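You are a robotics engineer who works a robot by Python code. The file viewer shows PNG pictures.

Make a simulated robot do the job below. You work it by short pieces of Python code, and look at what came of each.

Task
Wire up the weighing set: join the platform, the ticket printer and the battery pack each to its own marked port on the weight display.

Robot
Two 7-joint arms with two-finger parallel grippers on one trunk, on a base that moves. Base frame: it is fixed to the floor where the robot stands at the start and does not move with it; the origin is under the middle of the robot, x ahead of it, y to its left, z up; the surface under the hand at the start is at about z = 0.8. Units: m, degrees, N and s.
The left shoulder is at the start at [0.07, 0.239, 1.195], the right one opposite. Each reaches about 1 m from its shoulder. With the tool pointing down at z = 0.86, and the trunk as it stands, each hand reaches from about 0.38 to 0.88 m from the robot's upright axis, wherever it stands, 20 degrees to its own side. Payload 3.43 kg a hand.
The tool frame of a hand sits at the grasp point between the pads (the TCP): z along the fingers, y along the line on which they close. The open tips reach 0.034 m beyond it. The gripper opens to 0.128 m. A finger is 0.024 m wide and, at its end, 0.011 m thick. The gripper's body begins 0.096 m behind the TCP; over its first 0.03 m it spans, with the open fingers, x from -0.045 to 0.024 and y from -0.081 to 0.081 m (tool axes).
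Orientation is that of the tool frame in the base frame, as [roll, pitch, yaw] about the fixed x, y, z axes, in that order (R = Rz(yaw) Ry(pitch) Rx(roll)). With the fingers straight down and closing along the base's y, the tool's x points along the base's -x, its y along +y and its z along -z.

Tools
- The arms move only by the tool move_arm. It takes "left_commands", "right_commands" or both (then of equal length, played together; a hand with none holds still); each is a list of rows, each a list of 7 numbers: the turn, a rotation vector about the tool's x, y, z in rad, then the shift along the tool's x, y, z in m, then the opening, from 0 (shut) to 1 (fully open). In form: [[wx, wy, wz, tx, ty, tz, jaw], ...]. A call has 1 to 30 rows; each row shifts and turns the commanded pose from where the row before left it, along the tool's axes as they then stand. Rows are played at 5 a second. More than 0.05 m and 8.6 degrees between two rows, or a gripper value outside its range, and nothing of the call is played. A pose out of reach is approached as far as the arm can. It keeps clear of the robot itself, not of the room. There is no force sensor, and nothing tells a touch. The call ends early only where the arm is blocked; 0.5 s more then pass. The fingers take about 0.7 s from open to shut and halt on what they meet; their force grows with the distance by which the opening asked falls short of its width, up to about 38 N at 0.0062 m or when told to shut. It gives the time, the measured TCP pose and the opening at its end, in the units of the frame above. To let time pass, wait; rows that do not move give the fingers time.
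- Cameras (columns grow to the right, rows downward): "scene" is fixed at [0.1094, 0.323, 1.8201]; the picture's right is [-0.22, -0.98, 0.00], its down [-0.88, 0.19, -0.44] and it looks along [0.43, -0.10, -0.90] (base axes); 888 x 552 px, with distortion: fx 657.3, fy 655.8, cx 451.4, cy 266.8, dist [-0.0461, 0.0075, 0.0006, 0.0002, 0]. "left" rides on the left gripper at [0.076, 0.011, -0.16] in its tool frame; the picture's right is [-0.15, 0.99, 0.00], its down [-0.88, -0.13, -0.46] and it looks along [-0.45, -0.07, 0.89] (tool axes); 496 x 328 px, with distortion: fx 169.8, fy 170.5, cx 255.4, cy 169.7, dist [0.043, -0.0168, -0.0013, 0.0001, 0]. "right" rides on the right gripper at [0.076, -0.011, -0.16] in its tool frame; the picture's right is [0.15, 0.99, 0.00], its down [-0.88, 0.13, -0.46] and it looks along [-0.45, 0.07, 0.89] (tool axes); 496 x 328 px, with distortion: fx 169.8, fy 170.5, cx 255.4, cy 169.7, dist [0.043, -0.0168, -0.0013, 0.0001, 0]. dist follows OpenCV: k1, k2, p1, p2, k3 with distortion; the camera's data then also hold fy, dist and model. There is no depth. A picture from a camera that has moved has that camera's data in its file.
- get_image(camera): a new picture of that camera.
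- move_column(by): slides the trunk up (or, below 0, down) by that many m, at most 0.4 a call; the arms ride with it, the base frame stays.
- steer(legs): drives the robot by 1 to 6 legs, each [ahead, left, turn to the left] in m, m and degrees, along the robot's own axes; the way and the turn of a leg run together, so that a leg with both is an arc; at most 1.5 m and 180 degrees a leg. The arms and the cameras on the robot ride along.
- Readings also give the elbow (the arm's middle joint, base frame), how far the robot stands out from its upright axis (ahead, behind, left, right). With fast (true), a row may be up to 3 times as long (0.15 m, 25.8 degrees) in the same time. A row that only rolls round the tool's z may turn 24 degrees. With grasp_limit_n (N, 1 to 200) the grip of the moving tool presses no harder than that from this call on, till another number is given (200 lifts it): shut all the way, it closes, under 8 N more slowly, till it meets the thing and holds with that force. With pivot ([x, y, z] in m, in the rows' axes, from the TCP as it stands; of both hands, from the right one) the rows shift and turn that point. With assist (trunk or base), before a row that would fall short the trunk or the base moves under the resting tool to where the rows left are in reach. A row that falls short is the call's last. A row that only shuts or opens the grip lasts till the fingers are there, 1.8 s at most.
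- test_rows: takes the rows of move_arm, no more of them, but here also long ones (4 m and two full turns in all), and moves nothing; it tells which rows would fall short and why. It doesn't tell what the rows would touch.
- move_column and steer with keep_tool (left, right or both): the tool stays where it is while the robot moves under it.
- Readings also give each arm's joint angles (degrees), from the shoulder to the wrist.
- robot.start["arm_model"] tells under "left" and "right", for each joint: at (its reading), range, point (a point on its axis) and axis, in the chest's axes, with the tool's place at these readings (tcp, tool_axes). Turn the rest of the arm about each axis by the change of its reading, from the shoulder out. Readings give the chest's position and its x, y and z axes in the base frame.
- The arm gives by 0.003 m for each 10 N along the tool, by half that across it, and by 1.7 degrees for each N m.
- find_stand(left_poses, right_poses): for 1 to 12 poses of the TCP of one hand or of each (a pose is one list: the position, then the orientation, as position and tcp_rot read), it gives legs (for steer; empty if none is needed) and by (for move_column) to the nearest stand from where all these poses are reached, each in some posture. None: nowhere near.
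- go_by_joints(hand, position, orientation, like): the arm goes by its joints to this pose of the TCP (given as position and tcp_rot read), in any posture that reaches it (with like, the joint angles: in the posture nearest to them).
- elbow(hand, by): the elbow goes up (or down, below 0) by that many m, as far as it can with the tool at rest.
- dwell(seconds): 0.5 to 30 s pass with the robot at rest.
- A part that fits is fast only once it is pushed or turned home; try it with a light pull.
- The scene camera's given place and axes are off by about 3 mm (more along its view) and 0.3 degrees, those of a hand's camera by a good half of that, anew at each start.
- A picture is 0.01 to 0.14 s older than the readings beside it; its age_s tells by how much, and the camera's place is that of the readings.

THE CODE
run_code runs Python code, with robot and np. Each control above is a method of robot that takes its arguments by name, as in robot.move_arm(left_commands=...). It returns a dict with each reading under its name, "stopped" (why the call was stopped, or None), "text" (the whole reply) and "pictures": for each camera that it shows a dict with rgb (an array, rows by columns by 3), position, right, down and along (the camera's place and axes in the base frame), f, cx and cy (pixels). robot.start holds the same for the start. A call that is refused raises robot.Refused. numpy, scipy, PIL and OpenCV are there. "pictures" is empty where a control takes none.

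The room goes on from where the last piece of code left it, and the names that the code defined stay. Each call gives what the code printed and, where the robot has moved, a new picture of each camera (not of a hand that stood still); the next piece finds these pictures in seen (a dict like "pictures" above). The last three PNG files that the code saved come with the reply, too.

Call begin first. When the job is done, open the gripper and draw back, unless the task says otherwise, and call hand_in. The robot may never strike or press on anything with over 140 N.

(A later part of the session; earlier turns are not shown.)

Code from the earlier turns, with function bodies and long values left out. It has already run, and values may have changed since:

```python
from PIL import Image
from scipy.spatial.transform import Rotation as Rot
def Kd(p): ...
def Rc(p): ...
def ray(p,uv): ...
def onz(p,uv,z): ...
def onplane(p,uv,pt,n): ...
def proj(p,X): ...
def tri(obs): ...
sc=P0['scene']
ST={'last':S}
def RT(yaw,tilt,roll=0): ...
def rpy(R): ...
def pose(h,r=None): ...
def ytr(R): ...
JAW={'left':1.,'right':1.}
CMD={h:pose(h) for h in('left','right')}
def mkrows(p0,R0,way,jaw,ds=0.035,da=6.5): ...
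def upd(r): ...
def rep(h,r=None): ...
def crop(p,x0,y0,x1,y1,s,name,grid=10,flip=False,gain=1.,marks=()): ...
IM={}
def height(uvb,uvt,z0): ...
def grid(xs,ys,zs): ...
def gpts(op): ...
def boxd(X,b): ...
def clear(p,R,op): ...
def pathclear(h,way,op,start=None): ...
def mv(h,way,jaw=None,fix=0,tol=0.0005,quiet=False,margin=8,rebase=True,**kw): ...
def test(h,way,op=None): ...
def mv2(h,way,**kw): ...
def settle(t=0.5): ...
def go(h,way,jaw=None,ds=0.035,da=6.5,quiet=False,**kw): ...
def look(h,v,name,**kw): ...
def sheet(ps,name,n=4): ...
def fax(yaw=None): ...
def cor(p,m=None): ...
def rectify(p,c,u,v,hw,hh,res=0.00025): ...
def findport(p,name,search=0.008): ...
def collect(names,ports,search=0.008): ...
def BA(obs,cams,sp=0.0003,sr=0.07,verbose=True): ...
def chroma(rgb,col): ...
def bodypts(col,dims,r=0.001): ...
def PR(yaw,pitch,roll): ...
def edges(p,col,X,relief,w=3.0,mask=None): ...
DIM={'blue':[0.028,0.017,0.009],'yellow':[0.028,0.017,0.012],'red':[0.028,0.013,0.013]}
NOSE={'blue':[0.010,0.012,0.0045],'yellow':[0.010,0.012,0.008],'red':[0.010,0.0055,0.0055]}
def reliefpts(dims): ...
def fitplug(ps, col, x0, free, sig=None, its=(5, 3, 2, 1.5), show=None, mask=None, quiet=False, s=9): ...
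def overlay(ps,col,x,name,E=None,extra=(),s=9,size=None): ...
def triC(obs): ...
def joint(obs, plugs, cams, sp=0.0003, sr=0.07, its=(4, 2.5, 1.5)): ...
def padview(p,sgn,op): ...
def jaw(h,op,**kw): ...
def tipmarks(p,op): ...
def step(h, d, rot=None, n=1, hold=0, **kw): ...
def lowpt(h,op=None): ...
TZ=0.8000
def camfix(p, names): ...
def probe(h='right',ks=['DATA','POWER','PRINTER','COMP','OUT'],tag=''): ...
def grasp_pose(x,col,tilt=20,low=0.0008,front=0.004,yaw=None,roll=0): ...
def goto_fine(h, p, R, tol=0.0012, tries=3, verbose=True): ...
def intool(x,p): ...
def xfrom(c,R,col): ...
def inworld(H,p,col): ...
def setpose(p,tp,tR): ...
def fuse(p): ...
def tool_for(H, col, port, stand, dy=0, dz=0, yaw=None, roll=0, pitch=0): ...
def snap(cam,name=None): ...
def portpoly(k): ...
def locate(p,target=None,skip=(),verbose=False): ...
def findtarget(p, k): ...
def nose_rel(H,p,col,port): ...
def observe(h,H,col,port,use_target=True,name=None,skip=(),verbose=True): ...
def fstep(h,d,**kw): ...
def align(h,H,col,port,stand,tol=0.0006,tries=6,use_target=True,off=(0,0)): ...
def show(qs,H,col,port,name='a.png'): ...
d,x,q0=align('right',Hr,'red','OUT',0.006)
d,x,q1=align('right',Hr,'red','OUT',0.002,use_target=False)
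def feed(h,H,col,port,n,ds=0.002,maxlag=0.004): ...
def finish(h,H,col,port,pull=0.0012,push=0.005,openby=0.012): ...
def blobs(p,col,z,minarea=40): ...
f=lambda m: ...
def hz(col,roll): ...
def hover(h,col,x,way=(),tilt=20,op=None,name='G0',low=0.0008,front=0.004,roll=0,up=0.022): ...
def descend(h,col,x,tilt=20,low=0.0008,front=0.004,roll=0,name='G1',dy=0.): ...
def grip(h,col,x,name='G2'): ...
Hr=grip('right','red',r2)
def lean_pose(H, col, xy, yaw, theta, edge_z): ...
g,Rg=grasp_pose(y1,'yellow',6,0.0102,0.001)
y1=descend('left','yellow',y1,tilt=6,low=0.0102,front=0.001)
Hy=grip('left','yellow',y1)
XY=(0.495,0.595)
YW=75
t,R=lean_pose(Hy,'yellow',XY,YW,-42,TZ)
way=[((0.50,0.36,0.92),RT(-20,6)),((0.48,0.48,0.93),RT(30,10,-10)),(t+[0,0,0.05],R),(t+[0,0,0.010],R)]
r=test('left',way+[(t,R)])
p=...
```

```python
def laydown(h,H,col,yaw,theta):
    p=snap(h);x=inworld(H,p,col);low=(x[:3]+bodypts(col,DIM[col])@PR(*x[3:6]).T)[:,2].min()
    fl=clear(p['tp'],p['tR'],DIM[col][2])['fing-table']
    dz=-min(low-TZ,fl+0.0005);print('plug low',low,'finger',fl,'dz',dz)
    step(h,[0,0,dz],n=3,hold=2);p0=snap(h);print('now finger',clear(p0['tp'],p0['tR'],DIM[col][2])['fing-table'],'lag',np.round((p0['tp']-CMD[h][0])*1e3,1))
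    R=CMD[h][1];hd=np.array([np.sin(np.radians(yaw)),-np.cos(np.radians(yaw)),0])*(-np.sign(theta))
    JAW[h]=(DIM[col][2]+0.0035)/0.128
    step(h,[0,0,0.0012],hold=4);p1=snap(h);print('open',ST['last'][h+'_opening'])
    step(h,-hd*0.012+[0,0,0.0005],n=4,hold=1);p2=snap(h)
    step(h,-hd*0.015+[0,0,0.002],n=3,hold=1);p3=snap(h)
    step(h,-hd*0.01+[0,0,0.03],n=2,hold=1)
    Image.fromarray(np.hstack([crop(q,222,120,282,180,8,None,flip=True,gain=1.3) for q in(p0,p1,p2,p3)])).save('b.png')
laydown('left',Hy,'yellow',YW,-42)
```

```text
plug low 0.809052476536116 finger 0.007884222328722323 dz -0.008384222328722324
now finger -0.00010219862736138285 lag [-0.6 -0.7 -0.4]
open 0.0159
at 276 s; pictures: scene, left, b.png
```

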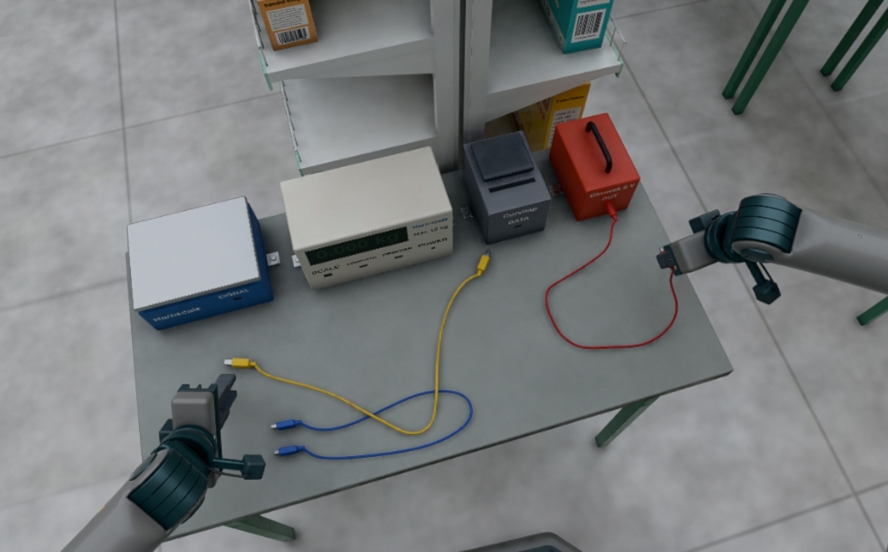

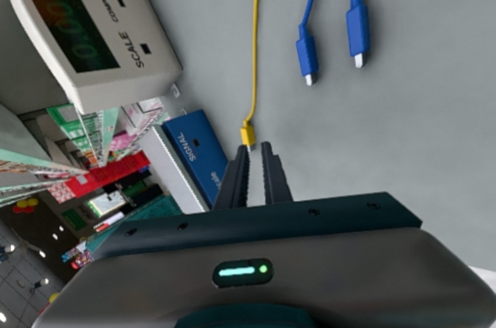

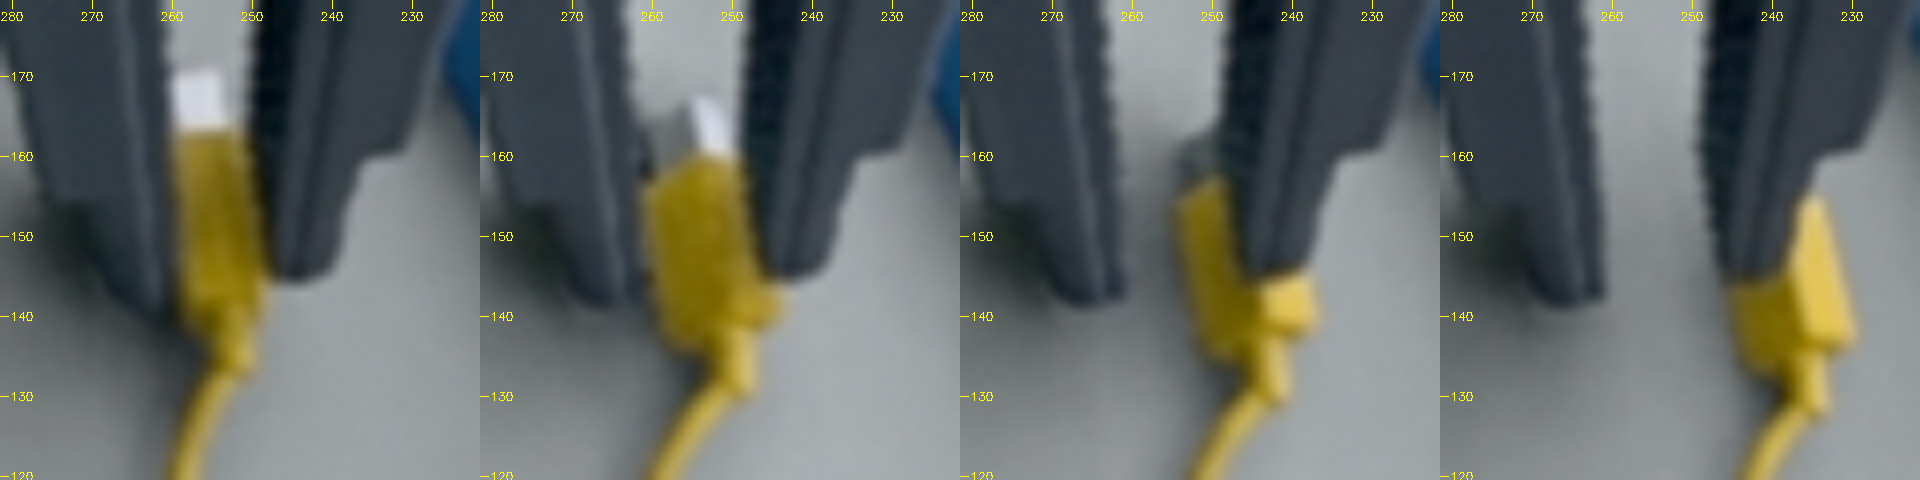

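```python
s=snap('scene');bl=blobs(s,'yellow',0.808);print(bl)
X,a,_=max(bl,key=lambda b:b[0][1])
y1=hover('left','yellow',[X[0],X[1],0,a,0,90],tilt=10,op=0.032,low=0.006,front=0.001)
def rollcheck(p,col,x):
    for roll in(90,0): fitplug([p],col,[x[0],x[1],TZ+hz(col,roll),x[3],0,roll],[0,1,3])
rollcheck(IM['G0'],'yellow',y1)
```

```text
[(array([0.5939, 0.1702, 0.808 ]), np.float64(150.86490936023225), 134), (array([0.5025, 0.5913, 0.808 ]), np.float64(68.96030621161668), 166)]
3 every row is in reach [(6.0, 'fing-table'), (51.7, 'body-plat'), (62.5, 'fing-plat')]
left t 280.3 p [0.5019 0.5863 0.8633] ytr [68.82 10.    0.1 ] open 0.0318 err mm [ 1.5  0.4 -0.3] q [58.4, 51.9, -59.6, 103.3, 63.0, -102.3, 112.2] elb [0.2226, 0.7603, 1.0589] stopped None
yellow c [0.5011 0.5919 0.808 ] ypr [73.7  0.  90. ] dims [26. 16. 12.] n [55] rms 0.22 sd [0.12 0.2  0.46]
yellow c [0.5012 0.5919 0.808 ] ypr [75.4  0.  90. ] dims [26. 16. 12.] n [55] rms 0.13 sd [0.1  0.19 0.41]
yellow c [0.5021 0.5942 0.806 ] ypr [73.7  0.   0. ] dims [26. 16. 12.] n [56] rms 0.92 sd [0.34 0.21 3.15]
at 280 s; pictures: scene, left, a.png
```

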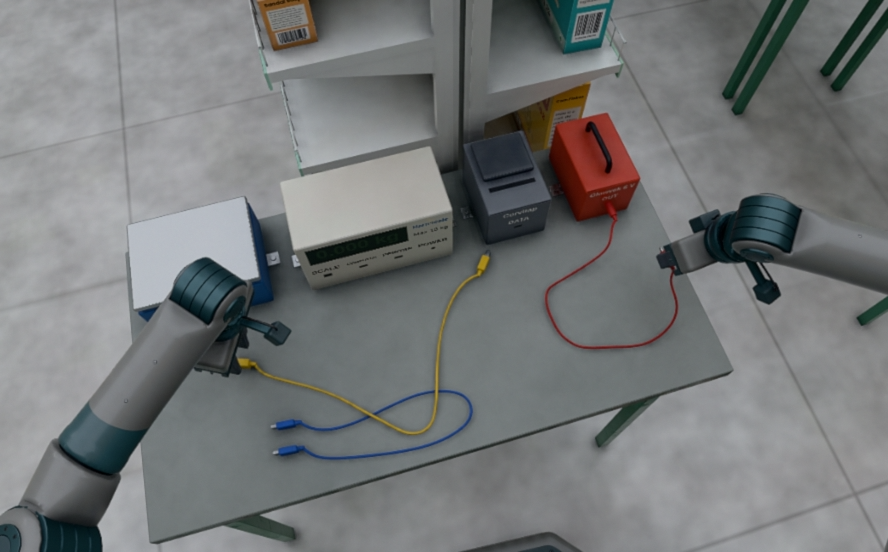

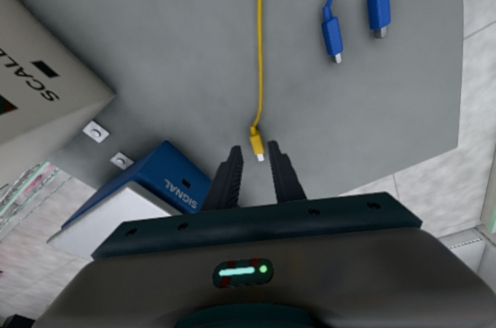

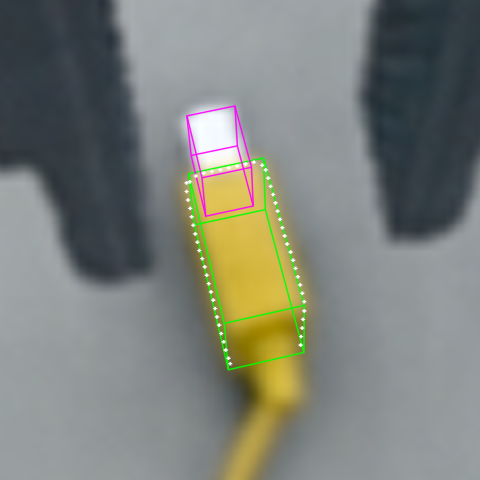

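```python
def laydown(h,H,col,yaw,theta,gap=0.0032):
    p=snap(h);x=inworld(H,p,col);low=(x[:3]+bodypts(col,DIM[col])@PR(*x[3:6]).T)[:,2].min()
    fl=clear(p['tp'],p['tR'],DIM[col][2])['fing-table']
    dz=-(low-TZ)-0.0010;print('plug low %.4f finger %.4f dz %.4f'%(low,fl,dz))
    step(h,[0,0,dz],n=3,hold=2);p0=snap(h);print('now finger %.4f'%clear(p0['tp'],p0['tR'],DIM[col][2])['fing-table'],'lag',np.round((p0['tp']-CMD[h][0])*1e3,1))
    hd=np.array([np.sin(np.radians(yaw)),-np.cos(np.radians(yaw)),0])*(-np.sign(theta))
    jaw(h,DIM[col][2]+gap-0.0004);p1=snap(h);print('open',ST['last'][h+'_opening'])
    step(h,-hd*0.006+[0,0,0.0016],n=3,hold=1);p2=snap(h)
    step(h,-hd*0.008+[0,0,0.0],n=3,hold=1);p3=snap(h)
    step(h,-hd*0.014+[0,0,0.001],n=3,hold=1);p4=snap(h)
    step(h,-hd*0.01+[0,0,0.03],n=2,hold=1)
    print('z',[round(q['tp'][2],4) for q in(p0,p1,p2,p3,p4)])
    Image.fromarray(np.hstack([crop(q,228,120,278,180,7,None,flip=True,gain=1.3) for q in(p0,p1,p2,p3,p4)])).save('b.png')
y1[3]=75.4
jaw('left',0.026)
g,Rg=grasp_pose(y1,'yellow',0,0.010,0.001);mv2('left',[(g+[0,0,0.016],Rg)],margin=5)
y1=descend('left','yellow',y1,tilt=0,low=0.010,front=0.001)
Hy=grip('left','yellow',y1)
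t,R=lean_pose(Hy,'yellow',XY,YW,-36,TZ);print('finger clearance',clear(t,R,0.012)['fing-table'])
step('left',[0,0,0.012],n=2)
mv2('left',[(t+[0,0,0.012],R),(t+[0,0,0.006],R)],margin=3);settle()
laydown('left',Hy,'yellow',YW,-36)
```

```text
left t 281.8 p [0.5023 0.5923 0.8611] ytr [75.5  0.   0. ] open 0.0258 err mm [1.2 0.4 1.1] q [56.3, 53.3, -54.9, 97.9, 71.4, -98.9, 112.5] elb [0.2143, 0.768, 1.0561] stopped None
   clear [(26.0, 'fing-table'), (62.4, 'fing-plat'), (64.0, 'body-plat')]
[(10.0, 'fing-table'), (48.0, 'body-plat'), (58.9, 'fing-plat')]
yellow c [0.5007 0.5915 0.808 ] ypr [76.  0. 90.] dims [26. 16. 12.] n [57] rms 0.15 sd [0.09 0.17 0.4 ]
low 0.8099 in tool [-0.0002  0.0015  0.0359] [75.5   0.   -0.09]
opening 0.0118
yellow c [0.503  0.5896 0.808 ] ypr [75.5  0.  90. ] dims [26. 16. 12.] n [57] rms 0.34 sd [0.1  0.19]
in tool [ 0.0002 -0.0003  0.0354]
finger clearance 0.000527082888212127
left t 287.6 p [0.4752 0.602  0.8431] ytr [ 75.    0.  -35.9] open 0.0118 err mm [ 0.5  1.3 -0.9] q [31.3, 72.0, -47.7, 120.0, 49.4, -53.9, 124.7] elb [0.0705, 0.838, 1.0733] stopped None
   clear [(6.6, 'fing-table'), (61.6, 'body-plat'), (71.7, 'body-table')]
plug low 0.8049 finger 0.0055 dz -0.0059
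now finger 0.0014 lag [0.1 0.9 0.8]
open 0.0153
z [np.float64(0.8389), np.float64(0.8397), np.float64(0.8413), np.float64(0.8416), np.float64(0.8403)]
at 294 s; pictures: scene, left, a.png, b.png
```

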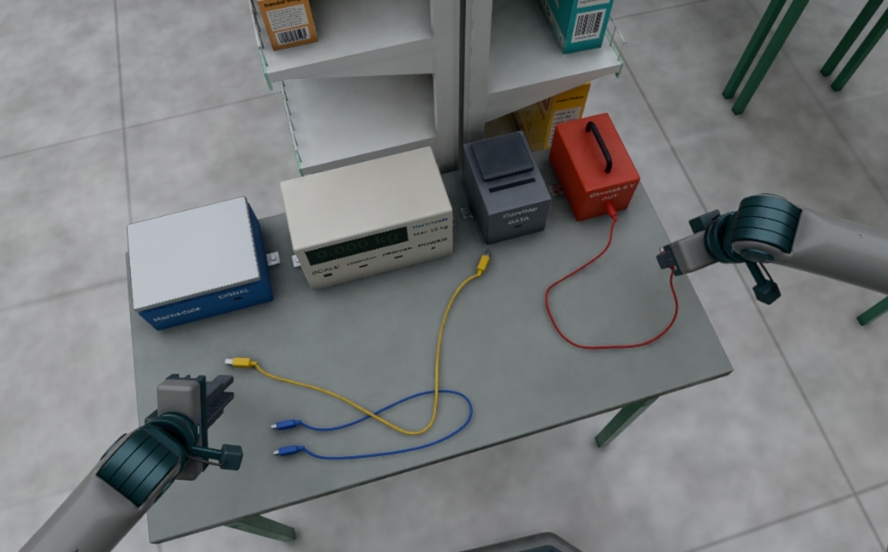

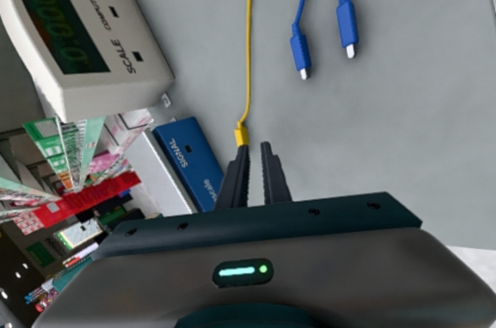

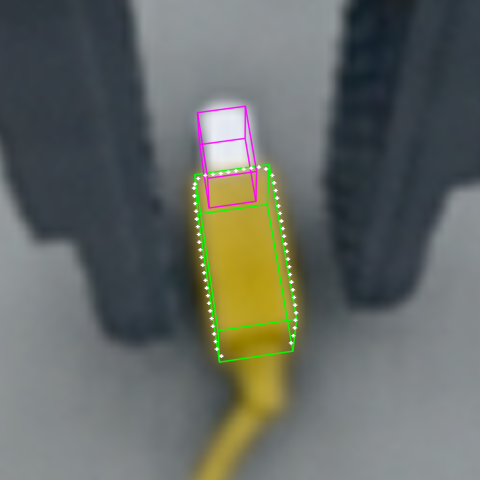

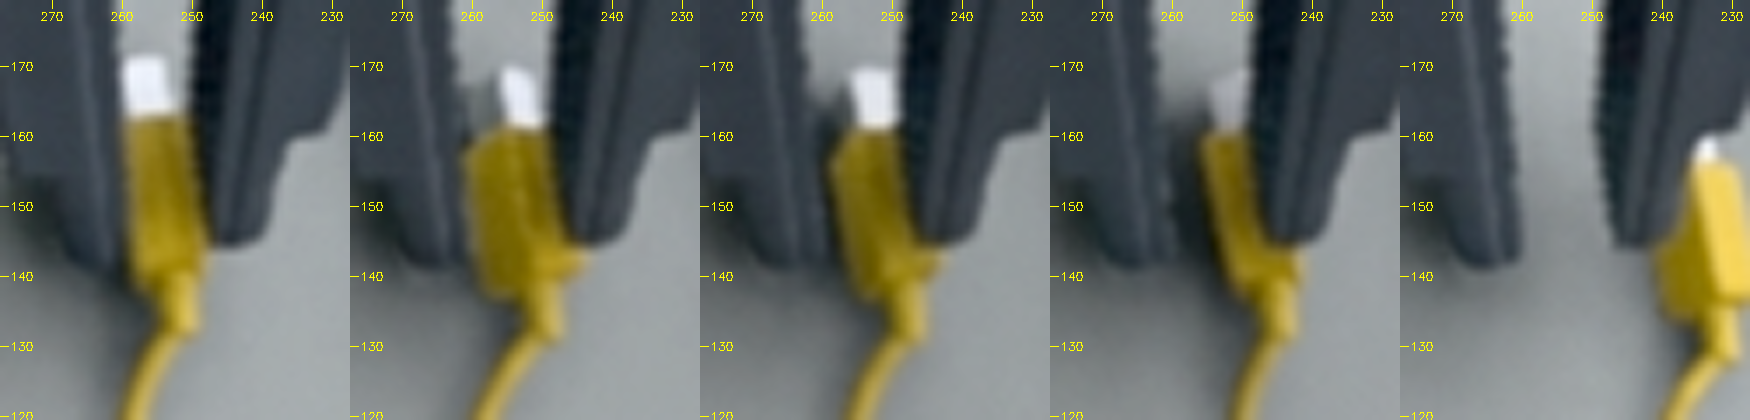

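```python
def laydown(h,H,col,yaw,theta,gap=0.0032,press=0.0018):
    p=snap(h);x=inworld(H,p,col);low=(x[:3]+bodypts(col,DIM[col])@PR(*x[3:6]).T)[:,2].min()
    fl=clear(p['tp'],p['tR'],DIM[col][2])['fing-table']
    dz=-min(low-TZ,fl)-press;print('plug low %.4f finger %.4f dz %.4f'%(low,fl,dz))
    step(h,[0,0,dz],n=3,hold=2);p0=snap(h);print('now finger %.4f'%clear(p0['tp'],p0['tR'],DIM[col][2])['fing-table'],'lag',np.round((p0['tp']-CMD[h][0])*1e3,1))
    hd=np.array([np.sin(np.radians(yaw)),-np.cos(np.radians(yaw)),0])*(-np.sign(theta))
    jaw(h,DIM[col][2]+gap-0.0004);p1=snap(h);print('open',ST['last'][h+'_opening'])
    qs=[p0,p1]
    for d in(0.006,0.005,0.005,0.012):
        step(h,-hd*d,n=3,hold=1);qs.append(snap(h))
    step(h,-hd*0.01+[0,0,0.03],n=2,hold=1)
    print('z',[round(float(q['tp'][2]),4) for q in qs],'h',[round(float((q['tp']-p0['tp'])@hd),4) for q in qs])
    Image.fromarray(np.hstack([crop(q,230,120,275,180,7,None,flip=True,gain=1.3) for q in qs])).save('b.png');return qs
s=snap('scene');bl=blobs(s,'yellow',0.808);X,a,_=max(bl,key=lambda b:b[0][1])
y1=hover('left','yellow',[X[0],X[1],0,75,0,90],tilt=0,op=0.026,low=0.010,front=0.001,up=0.016)
y1=descend('left','yellow',y1,tilt=0,low=0.0105,front=0.001)
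Hy=grip('left','yellow',y1)
t,R=lean_pose(Hy,'yellow',XY,YW,-40,TZ);print('finger clearance',clear(t,R,0.012)['fing-table'])
step('left',[0,0,0.012],n=2)
mv2('left',[(t+[0,0,0.012],R),(t+[0,0,0.006],R)],margin=3);settle()
qs=laydown('left',Hy,'yellow',YW,-40)
```

```text
3 every row is in reach [(10.0, 'fing-table'), (48.0, 'body-plat'), (58.3, 'fing-plat')]
left t 297.3 p [0.5022 0.5879 0.8595] ytr [75.  0.  0.] open 0.0257 err mm [-0.6 -0.9 -0.5] q [55.1, 52.6, -53.8, 98.0, 70.4, -99.3, 112.2] elb [0.2136, 0.7636, 1.0566] stopped None
yellow c [0.5021 0.5901 0.808 ] ypr [75.8  0.  90. ] dims [26. 16. 12.] n [54] rms 0.15 sd [0.1  0.19 0.43]
[(10.5, 'fing-table'), (48.5, 'body-plat'), (58.2, 'fing-plat')]
yellow c [0.5018 0.5909 0.808 ] ypr [76.  0. 90.] dims [26. 16. 12.] n [58] rms 0.2 sd [0.09 0.18 0.42]
low 0.8103 in tool [0.0004 0.0014 0.0363] [75.49  0.04  0.02]
opening 0.0119
yellow c [0.5025 0.5894 0.808 ] ypr [76.  0. 90.] dims [26. 16. 12.] n [57] rms 0.31 sd [0.1  0.18]
in tool [ 0.0009 -0.0003  0.0353]
finger clearance -0.0005444507129703791
left t 303.6 p [0.4732 0.6018 0.843 ] ytr [ 74.72   0.13 -39.9 ] open 0.0119 err mm [0.1 0.  0.5] q [26.8, 73.0, -45.5, 121.1, 44.7, -49.2, 127.2] elb [0.0578, 0.843, 1.0783] stopped None
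   clear [(5.5, 'fing-table'), (61.7, 'body-table'), (64.9, 'body-plat')]
plug low 0.8061 finger 0.0056 dz -0.0074
now finger -0.0000 lag [0.5 0.7 1.9]
open 0.0144
z [0.8369, 0.8372, 0.8378, 0.8383, 0.8393, 0.8378] h [0.0, 0.0012, -0.0029, -0.0109, -0.0164, -0.0257]
at 311 s; pictures: scene, left, a.png, b.png
```

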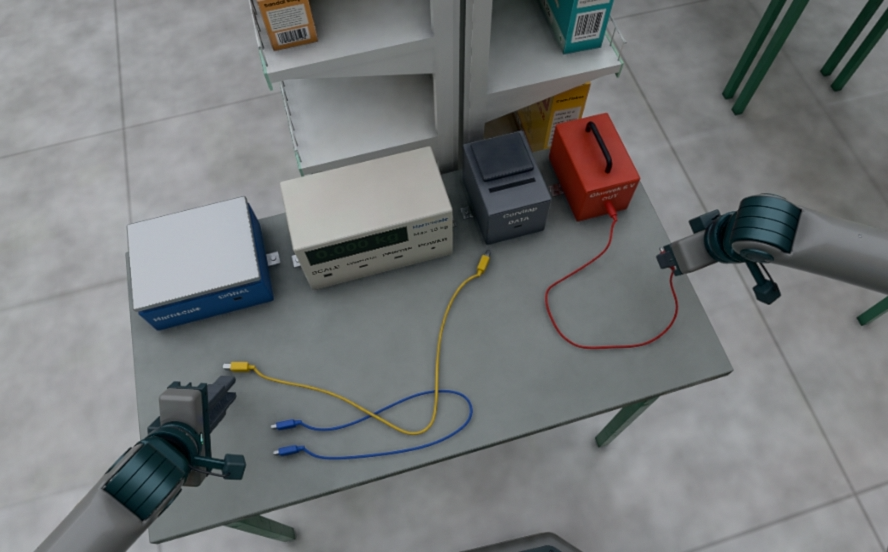

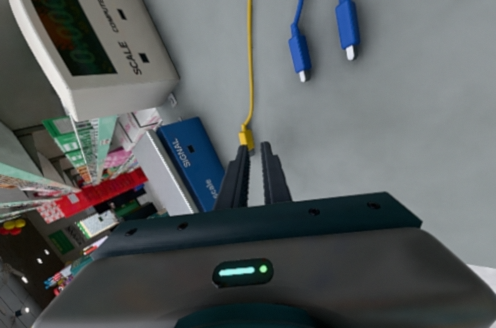

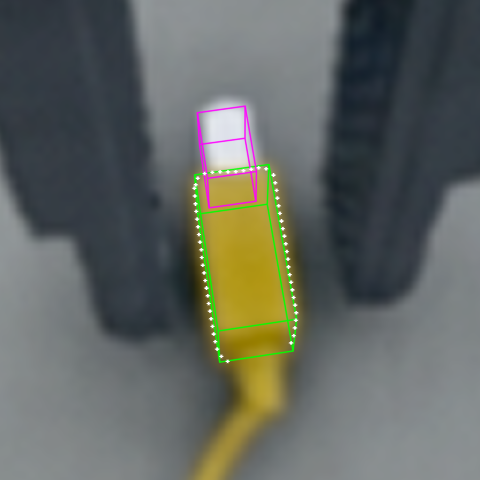

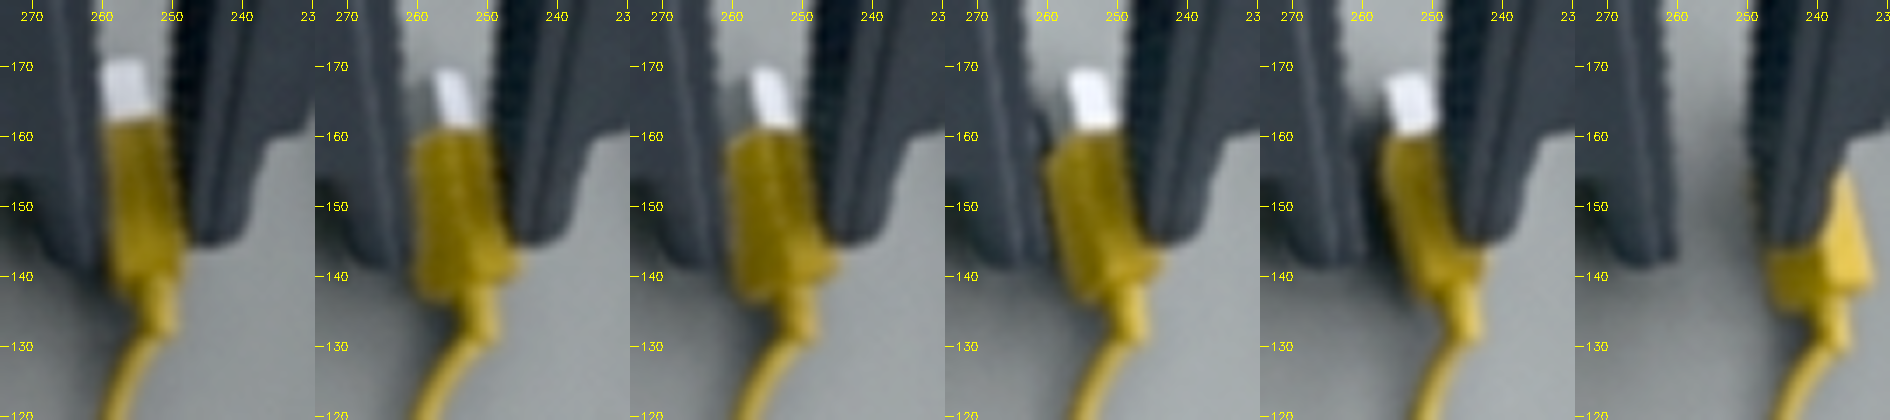

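```python
def putdown(h,H,col,xy,yaw,roll=0,op=0.026):
    Rp=PR(yaw,0,roll);R=Rp@H[1].T;c=np.array([xy[0],xy[1],TZ+hz(col,roll)+0.001]);t=c-R@H[0]
    mv2(h,[(t+[0,0,0.03],R),(t+[0,0,0.006],R)],margin=2);step(h,[0,0,-0.006],n=2,hold=1)
    jaw(h,op);step(h,[0,0,0.05],n=2);settle()
Hr=(Hr[0],RT(0,20).T)
putdown('right',Hr,'red',(0.50,-0.10),8)
step('left',[-0.02,0.03,0.06],n=2)
s=snap('scene');bl=blobs(s,'yellow',0.808);print(bl,blobs(s,'red',0.806))
y2=np.array([0.5935,0.1695,0.808,-34.6,0,90])
for tl in(20,30,35,40):
    g,Rg=grasp_pose(y2,'yellow',tl,0.001,0.002);print(tl,pathclear('right',[(g,Rg)],0.026,start=(g+[0,0,.06],Rg)))
```

```text
right t 312.2 p [ 0.4854 -0.1015  0.8383] ytr [ 7.9  19.9   0.28] open 0.0107 err mm [-2.5  2.1 -4.6] q [71.1, 58.7, -88.2, 117.6, 57.9, -69.8, 56.2] elb [0.209, -0.3864, 1.1172] stopped None
   clear [(6.9, 'fing-table'), (124.9, 'body-table'), (127.2, 'fing-bat')]
[(array([0.593 , 0.1711, 0.808 ]), np.float64(147.79372190451542), 145), (array([0.497 , 0.5936, 0.808 ]), np.float64(73.02920307222418), 162)] [(array([ 0.6575, -0.081 ,  0.806 ]), np.float64(0.5470549366942521), 158), (array([0.5961, 0.1692, 0.806 ]), np.float64(145.89884645389327), 82), (array([0.4981, 0.5946, 0.806 ]), np.float64(74.57047268011895), 109)]
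20 [(-7.3, 'body-disp'), (1.0, 'fing-table'), (27.8, 'fing-disp')]
30 [(1.0, 'fing-table'), (3.0, 'body-disp'), (29.4, 'fing-pr')]
35 [(1.0, 'fing-table'), (11.7, 'body-disp'), (29.4, 'fing-pr')]
40 [(1.0, 'fing-table'), (20.1, 'body-disp'), (29.4, 'fing-pr')]
at 316 s; pictures: scene, right, left
```

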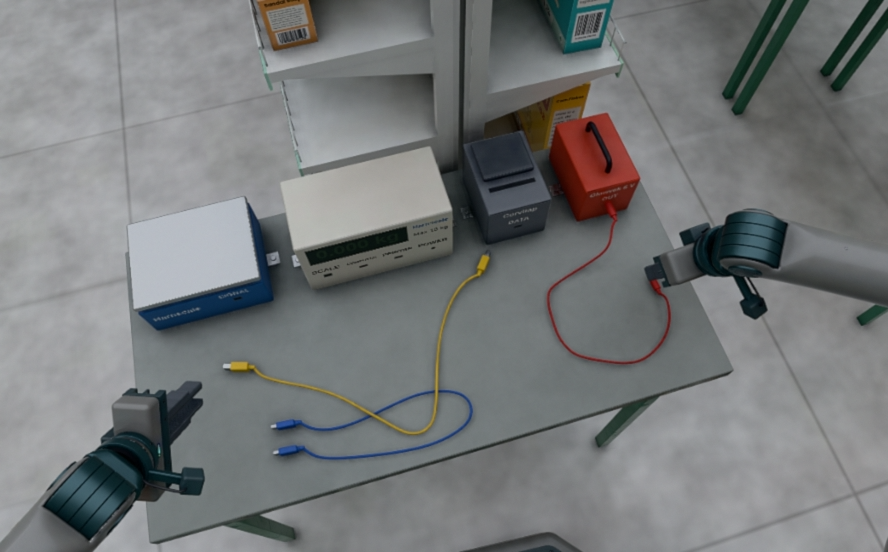

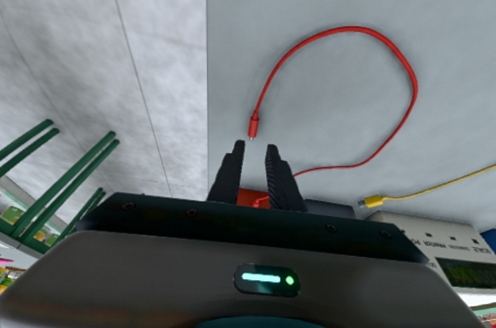

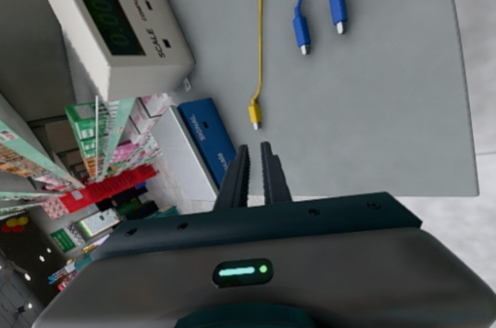

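```python
def putdown(h,H,col,xy,yaw,roll=0,op=0.026):
    Rp=PR(yaw,0,roll);R=Rp@H[1].T;c=np.array([xy[0],xy[1],TZ+hz(col,roll)]);t=c-R@H[0]
    mv2(h,[(t+[0,0,0.03],R),(t+[0,0,0.01],R)],margin=2);settle();p=snap(h);step(h,[0,0,t[2]-p['tp'][2]],n=3,hold=1)
    jaw(h,op);step(h,[0,0,0.05],n=2);settle()
y2=hover('right','yellow',y2,way=[((0.49,0.05,0.95),RT(-10,30))],tilt=38,op=0.026,low=0.002,front=0.002)
y2=descend('right','yellow',y2,tilt=38,low=0.002,front=0.002)
```

```text
4 every row is in reach [(2.0, 'fing-table'), (16.8, 'body-disp'), (29.3, 'fing-pr')]
right t 319.9 p [0.5782 0.1814 0.8564] ytr [-34.68  38.1    0.16] open 0.0257 err mm [ 0.7  0.9 -1.8] q [73.1, 8.4, -90.8, 90.8, 38.8, -103.9, 114.3] elb [0.3815, -0.0678, 1.0722] stopped None
yellow c [0.5964 0.1689 0.808 ] ypr [-37.3   0.   90. ] dims [26. 16. 12.] n [53] rms 0.22 sd [0.28 0.2  0.41]
[(2.0, 'fing-table'), (10.8, 'body-disp'), (26.0, 'fing-pr')]
yellow c [0.5966 0.1683 0.808 ] ypr [-37.7   0.   90. ] dims [26. 16. 12.] n [53] rms 0.24 sd [0.3  0.23 0.45]
low 0.8028 in tool [0.0022 0.0015 0.0351] [-37.18  37.96   0.01]
at 322 s; pictures: scene, right, a.png
```

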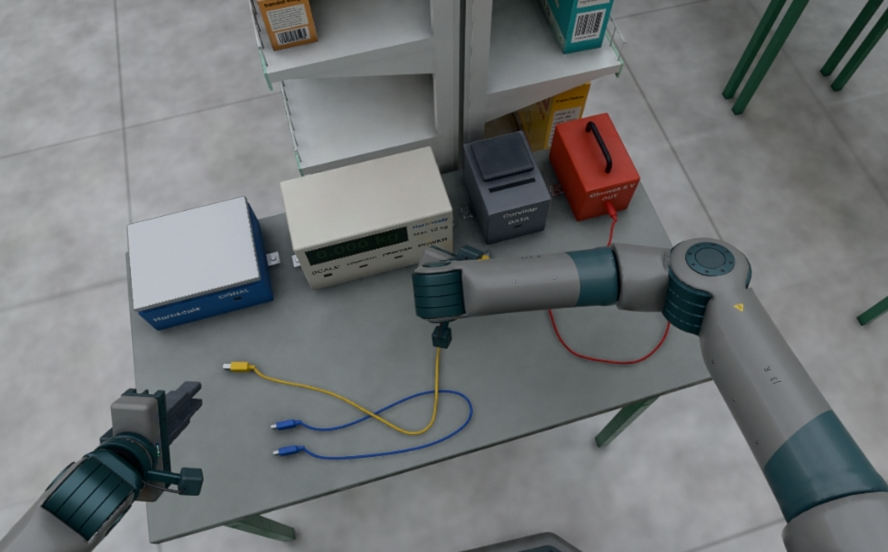

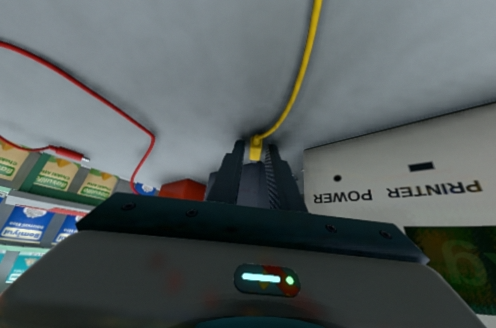

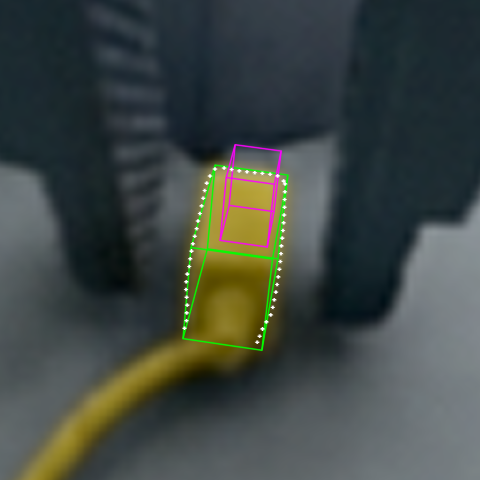

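```python
Hy2=grip('right','yellow',y2);Hy2=(Hy2[0],RT(0,38).T@PR(0,0,90))
def hold_pose(H,c,yaw,twist,pitch=0,roll0=90):
    Rp=PR(yaw,pitch,roll0+twist);R=Rp@H[1].T;return np.array(c)-R@H[0],R
way=[(CMD['right'][0]+[-0.015,0.005,0.02],CMD['right'][1]),hold_pose(Hy2,(0.53,0.24,0.86),-20,0),hold_pose(Hy2,(0.52,0.28,0.87),-15,40)]
w2=[hold_pose(Hy2,(0.52,0.28,0.89),-15,70),hold_pose(Hy2,(0.52,0.28,0.905),-15,90),hold_pose(Hy2,(0.52,0.28,0.93),-15,110)]
test('right',way+w2)
ims=[]
mv2('right',way,ds=0.02);settle();ims.append(snap('scene'))
for w in w2[:2]:
    mv2('right',[w],da=5);settle();ims.append(snap('scene'))
Image.fromarray(np.vstack([crop(s,200,330,480,460,4,None,grid=0) for s in ims])).save('a.png')
```

```text
opening 0.0119
yellow c [0.598  0.1688 0.808 ] ypr [-37.2   0.   90. ] dims [26. 16. 12.] n [54] rms 0.41 sd [0.31 0.22]
in tool [0.0018 0.0023 0.0351]
6 every row is in reach [(-18.6, 'body-table'), (-11.9, 'wrist-table'), (9.8, 'fing-table')]
right t 326.5 p [0.495  0.2655 0.8911] ytr [-15.39  37.6   40.15] open 0.0119 err mm [-0.2 -0.1  0.6] q [64.6, 19.7, -89.3, 120.3, 14.0, -81.0, 130.8] elb [0.3461, -0.1506, 1.015] stopped None
   clear [(9.8, 'fing-table'), (15.5, 'body-disp'), (31.3, 'fing-pr')]
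right t 328.8 p [0.492  0.2578 0.8978] ytr [-15.12  37.74  70.31] open 0.0119 err mm [-1.2 -0.5  0.2] q [48.9, 28.1, -82.8, 121.3, -14.3, -57.1, 148.6] elb [0.268, -0.2122, 0.943] stopped None
   clear [(38.6, 'body-table'), (55.3, 'fing-table'), (83.2, 'cam-table')]
right t 330.9 p [0.492  0.2586 0.9025] ytr [-124.86  -71.57   89.68] open 0.0119 err mm [-1.   1.2 -0.2] q [25.0, 23.7, -60.2, 116.3, -31.1, -34.4, 151.7] elb [0.1555, -0.1875, 0.8356] stopped None
   clear [(17.7, 'body-table'), (47.7, 'wrist-table'), (67.1, 'fing-table')]
at 331 s; pictures: scene, right, a.png
```

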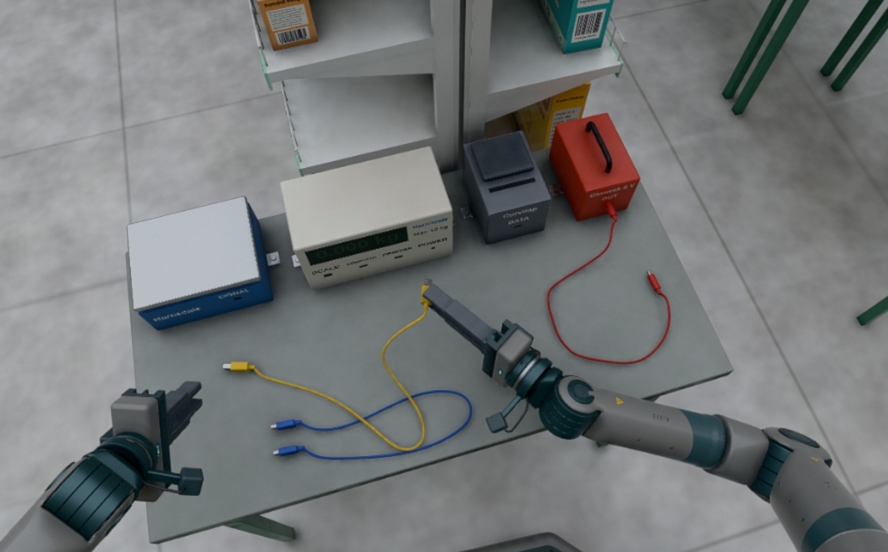

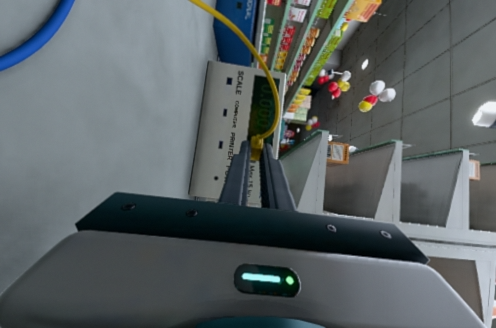

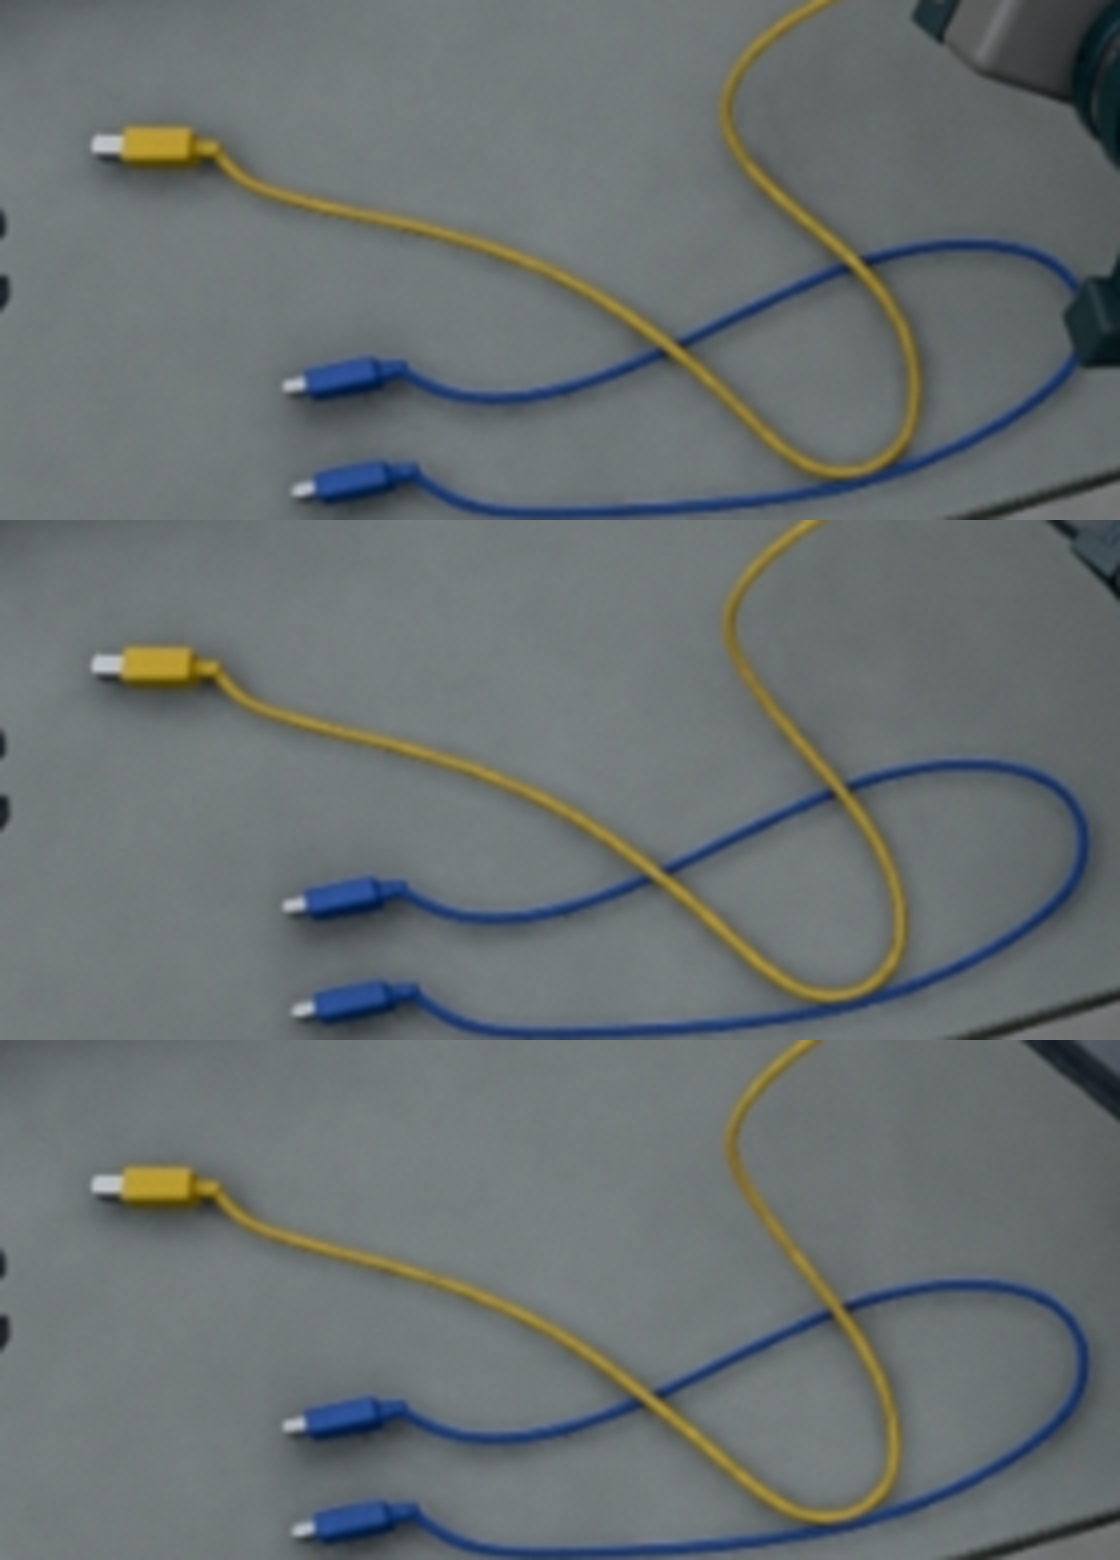

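```python
way=[hold_pose(Hy2,(0.52,0.28,0.91),-15,60),hold_pose(Hy2,(0.52,0.30,0.88),-10,20),hold_pose(Hy2,(0.51,0.38,0.86),5,0)]
test('right',way);mv2('right',way,ds=0.02)
putdown('right',Hy2,'yellow',(0.50,0.40),10,roll=90,op=0.026)
rep('right')
s=snap('scene');print(blobs(s,'yellow',0.808));crop(s,630,260,680,310,12,'a.png',gain=1.2);
```

```text
3 every row is in reach [(22.6, 'body-table'), (54.6, 'fing-table'), (56.5, 'wrist-table')]
right t 335.5 p [0.4912 0.3765 0.8895] ytr [ 5. 38.  0.] open 0.0117 err mm [1.2 0.6 0.7] q [71.7, -4.0, -89.6, 97.4, 33.8, -96.6, 92.2] elb [0.3771, 0.026, 1.0647] stopped None
   clear [(22.6, 'body-table'), (54.6, 'fing-table'), (56.5, 'wrist-table')]
right t 336.4 p [0.4803 0.3914 0.8465] ytr [ 9.78 38.    0.24] open 0.0117 err mm [-0.2 -2.8 -0.3] q [69.1, -4.4, -93.4, 95.8, 30.9, -90.6, 90.7] elb [0.3694, 0.0273, 1.0454] stopped None
   clear [(12.6, 'fing-table'), (94.9, 'fing-disp'), (100.7, 'cam-table')]
right t 340.0 p [0.4813 0.3944 0.8876] ytr [ 9.88 37.9   0.24] open 0.0258 err mm [0.8 0.2 0.3] q [72.1, -4.8, -90.4, 97.7, 34.3, -93.7, 89.8] elb [0.3764, 0.0317, 1.0679] stopped None
[(array([0.4957, 0.5908, 0.808 ]), np.float64(68.31364760587039), 173)]
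at 340 s; pictures: scene, right, a.png
```

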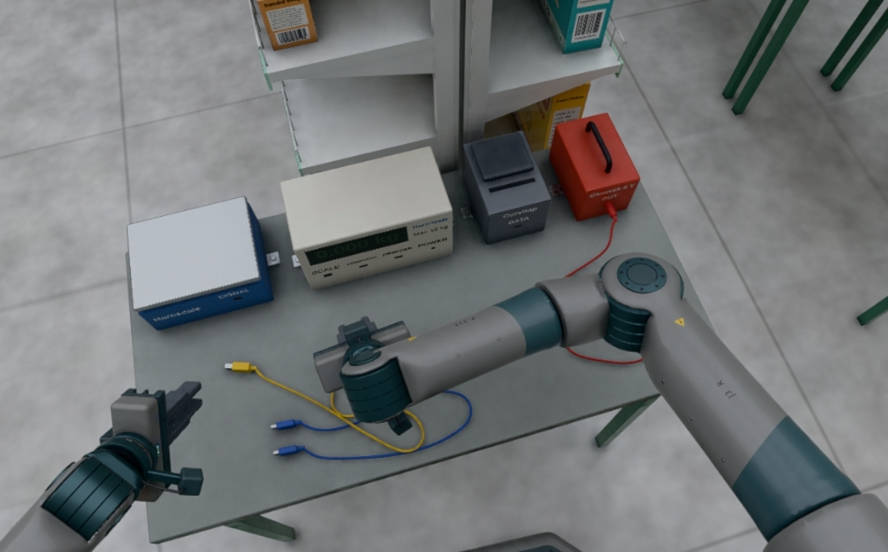

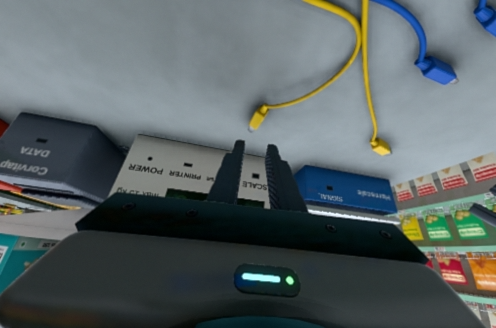

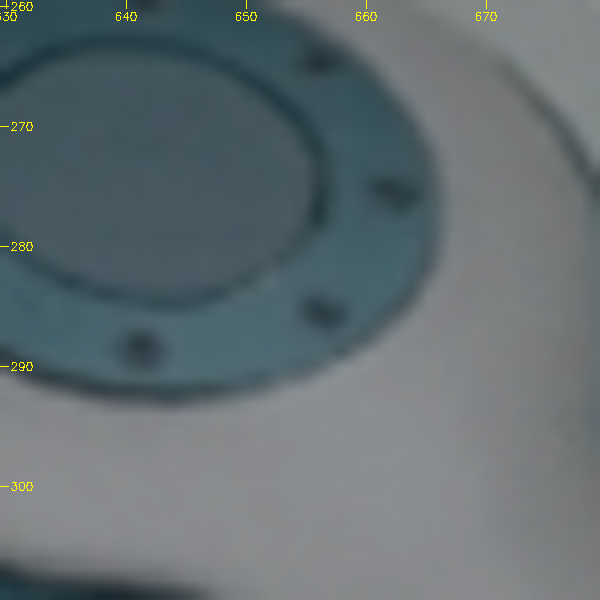

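```python
X=onz(cor(sc),(654.5,283),0.8057);X2=onz(cor(sc),(650,274),0.8057);yw=np.degrees(np.arctan2(*(X2-X)[[1,0]]));print(X,yw)
r2=hover('right','red',[X[0],X[1],0,yw,0,0],way=[((0.48,0.25,0.95),RT(10,25)),((0.48,0.0,0.95),RT(8,20))],op=0.026)
r2=descend('right','red',r2,low=0.0003)
```

```text
[ 0.4972 -0.1079  0.8057] 5.523880888621933
5 every row is in reach [(0.8, 'fing-table'), (100.6, 'fing-disp'), (118.9, 'body-table')]
right t 345.2 p [ 0.4832 -0.1097  0.8591] ytr [ 5.4  20.    0.28] open 0.0258 err mm [-0.7 -0.5  0.2] q [64.0, 59.1, -75.9, 119.2, 58.2, -76.8, 55.2] elb [0.1962, -0.389, 1.0965] stopped None
red c [ 0.5002 -0.1068  0.8057] ypr [6.3 0.  0. ] dims [27.  11.4 11.4] n [46] rms 0.12 sd [0.26 0.09 0.43]
[(0.3, 'fing-table'), (118.4, 'body-table'), (136.8, 'fing-bat')]
red c [ 0.5001 -0.1057  0.8057] ypr [6.9 0.  0. ] dims [27.  11.4 11.4] n [49] rms 0.17 sd [0.25 0.09 0.41]
low 0.8006 in tool [-0.002   0.0024  0.0337] [ 6.35 19.86  0.3 ]
at 347 s; pictures: scene, right, a.png
```

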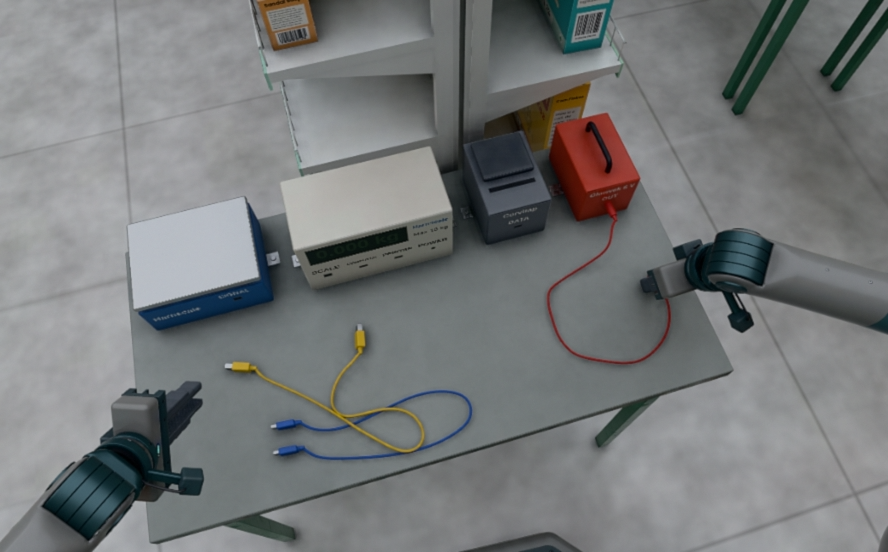

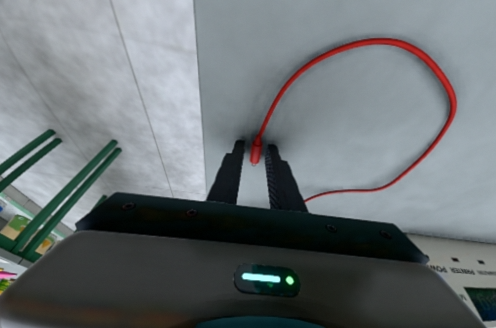

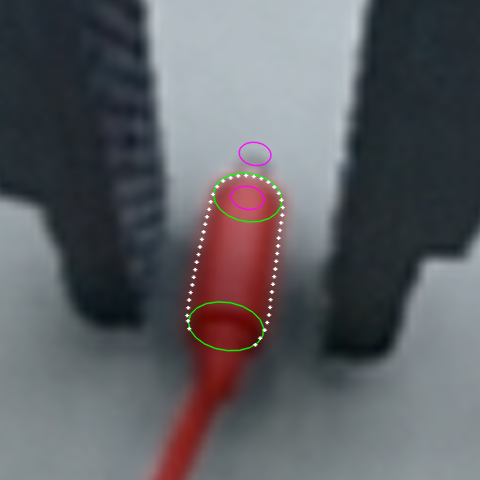

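```python
Hr=grip('right','red',r2);Hr=(Hr[0],RT(0,ytr(IM['G2']['tR'])[1]).T)
t,R=tool_for(Hr,'red','POWER',0.012)
way=[(CMD['right'][0]+[0,0,0.03],CMD['right'][1]),((0.40,-0.08,0.91),RT(20,15)),((0.37,0.04,0.92),RT(35,15)),((0.42,0.17,0.92),RT(30,18)),((0.52,0.24,0.90),RT(8,20)),(t,R)]
r=test('right',way)
assert 'every row' in r['text']
mv2('right',way,ds=0.02);settle()
d,x,q0=observe('right',Hr,'red','POWER')
d,x,q1=align('right',Hr,'red','POWER',0.007)
show([q0,q1],Hr,'red','POWER')
```

```text
opening 0.0109
red c [ 0.5    -0.1062  0.8057] ypr [6.3 0.  0. ] dims [27.  11.4 11.4] n [49] rms 0.27 sd [0.29 0.09]
in tool [-0.0018  0.0019  0.0326]
6 every row is in reach [(7.9, 'fing-table'), (26.9, 'fing-disp'), (50.5, 'body-disp')]
Traceback (most recent call last):
  File "code61", line 7, in <module>
    mv2('right',way,ds=0.02);settle()
    ~~~^^^^^^^^^^^^^^^^^^^^^
  File "code12", line 3, in mv2
    kw.setdefault('rebase',False); return mv(h,way,**kw)
                                          ~~^^^^^^^^^^^^
  File "code9", line 42, in mv
    if c[0][0]<margin: raise RuntimeError('clearance '+str(c))
                       ^^^^^^^^^^^^^^^^^^^^^^^^^^^^^^^^^^^^^^^
RuntimeError: clearance [(7.9, 'fing-table'), (26.9, 'fing-disp'), (50.5, 'body-disp')]
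at 348 s; pictures: scene, right
```

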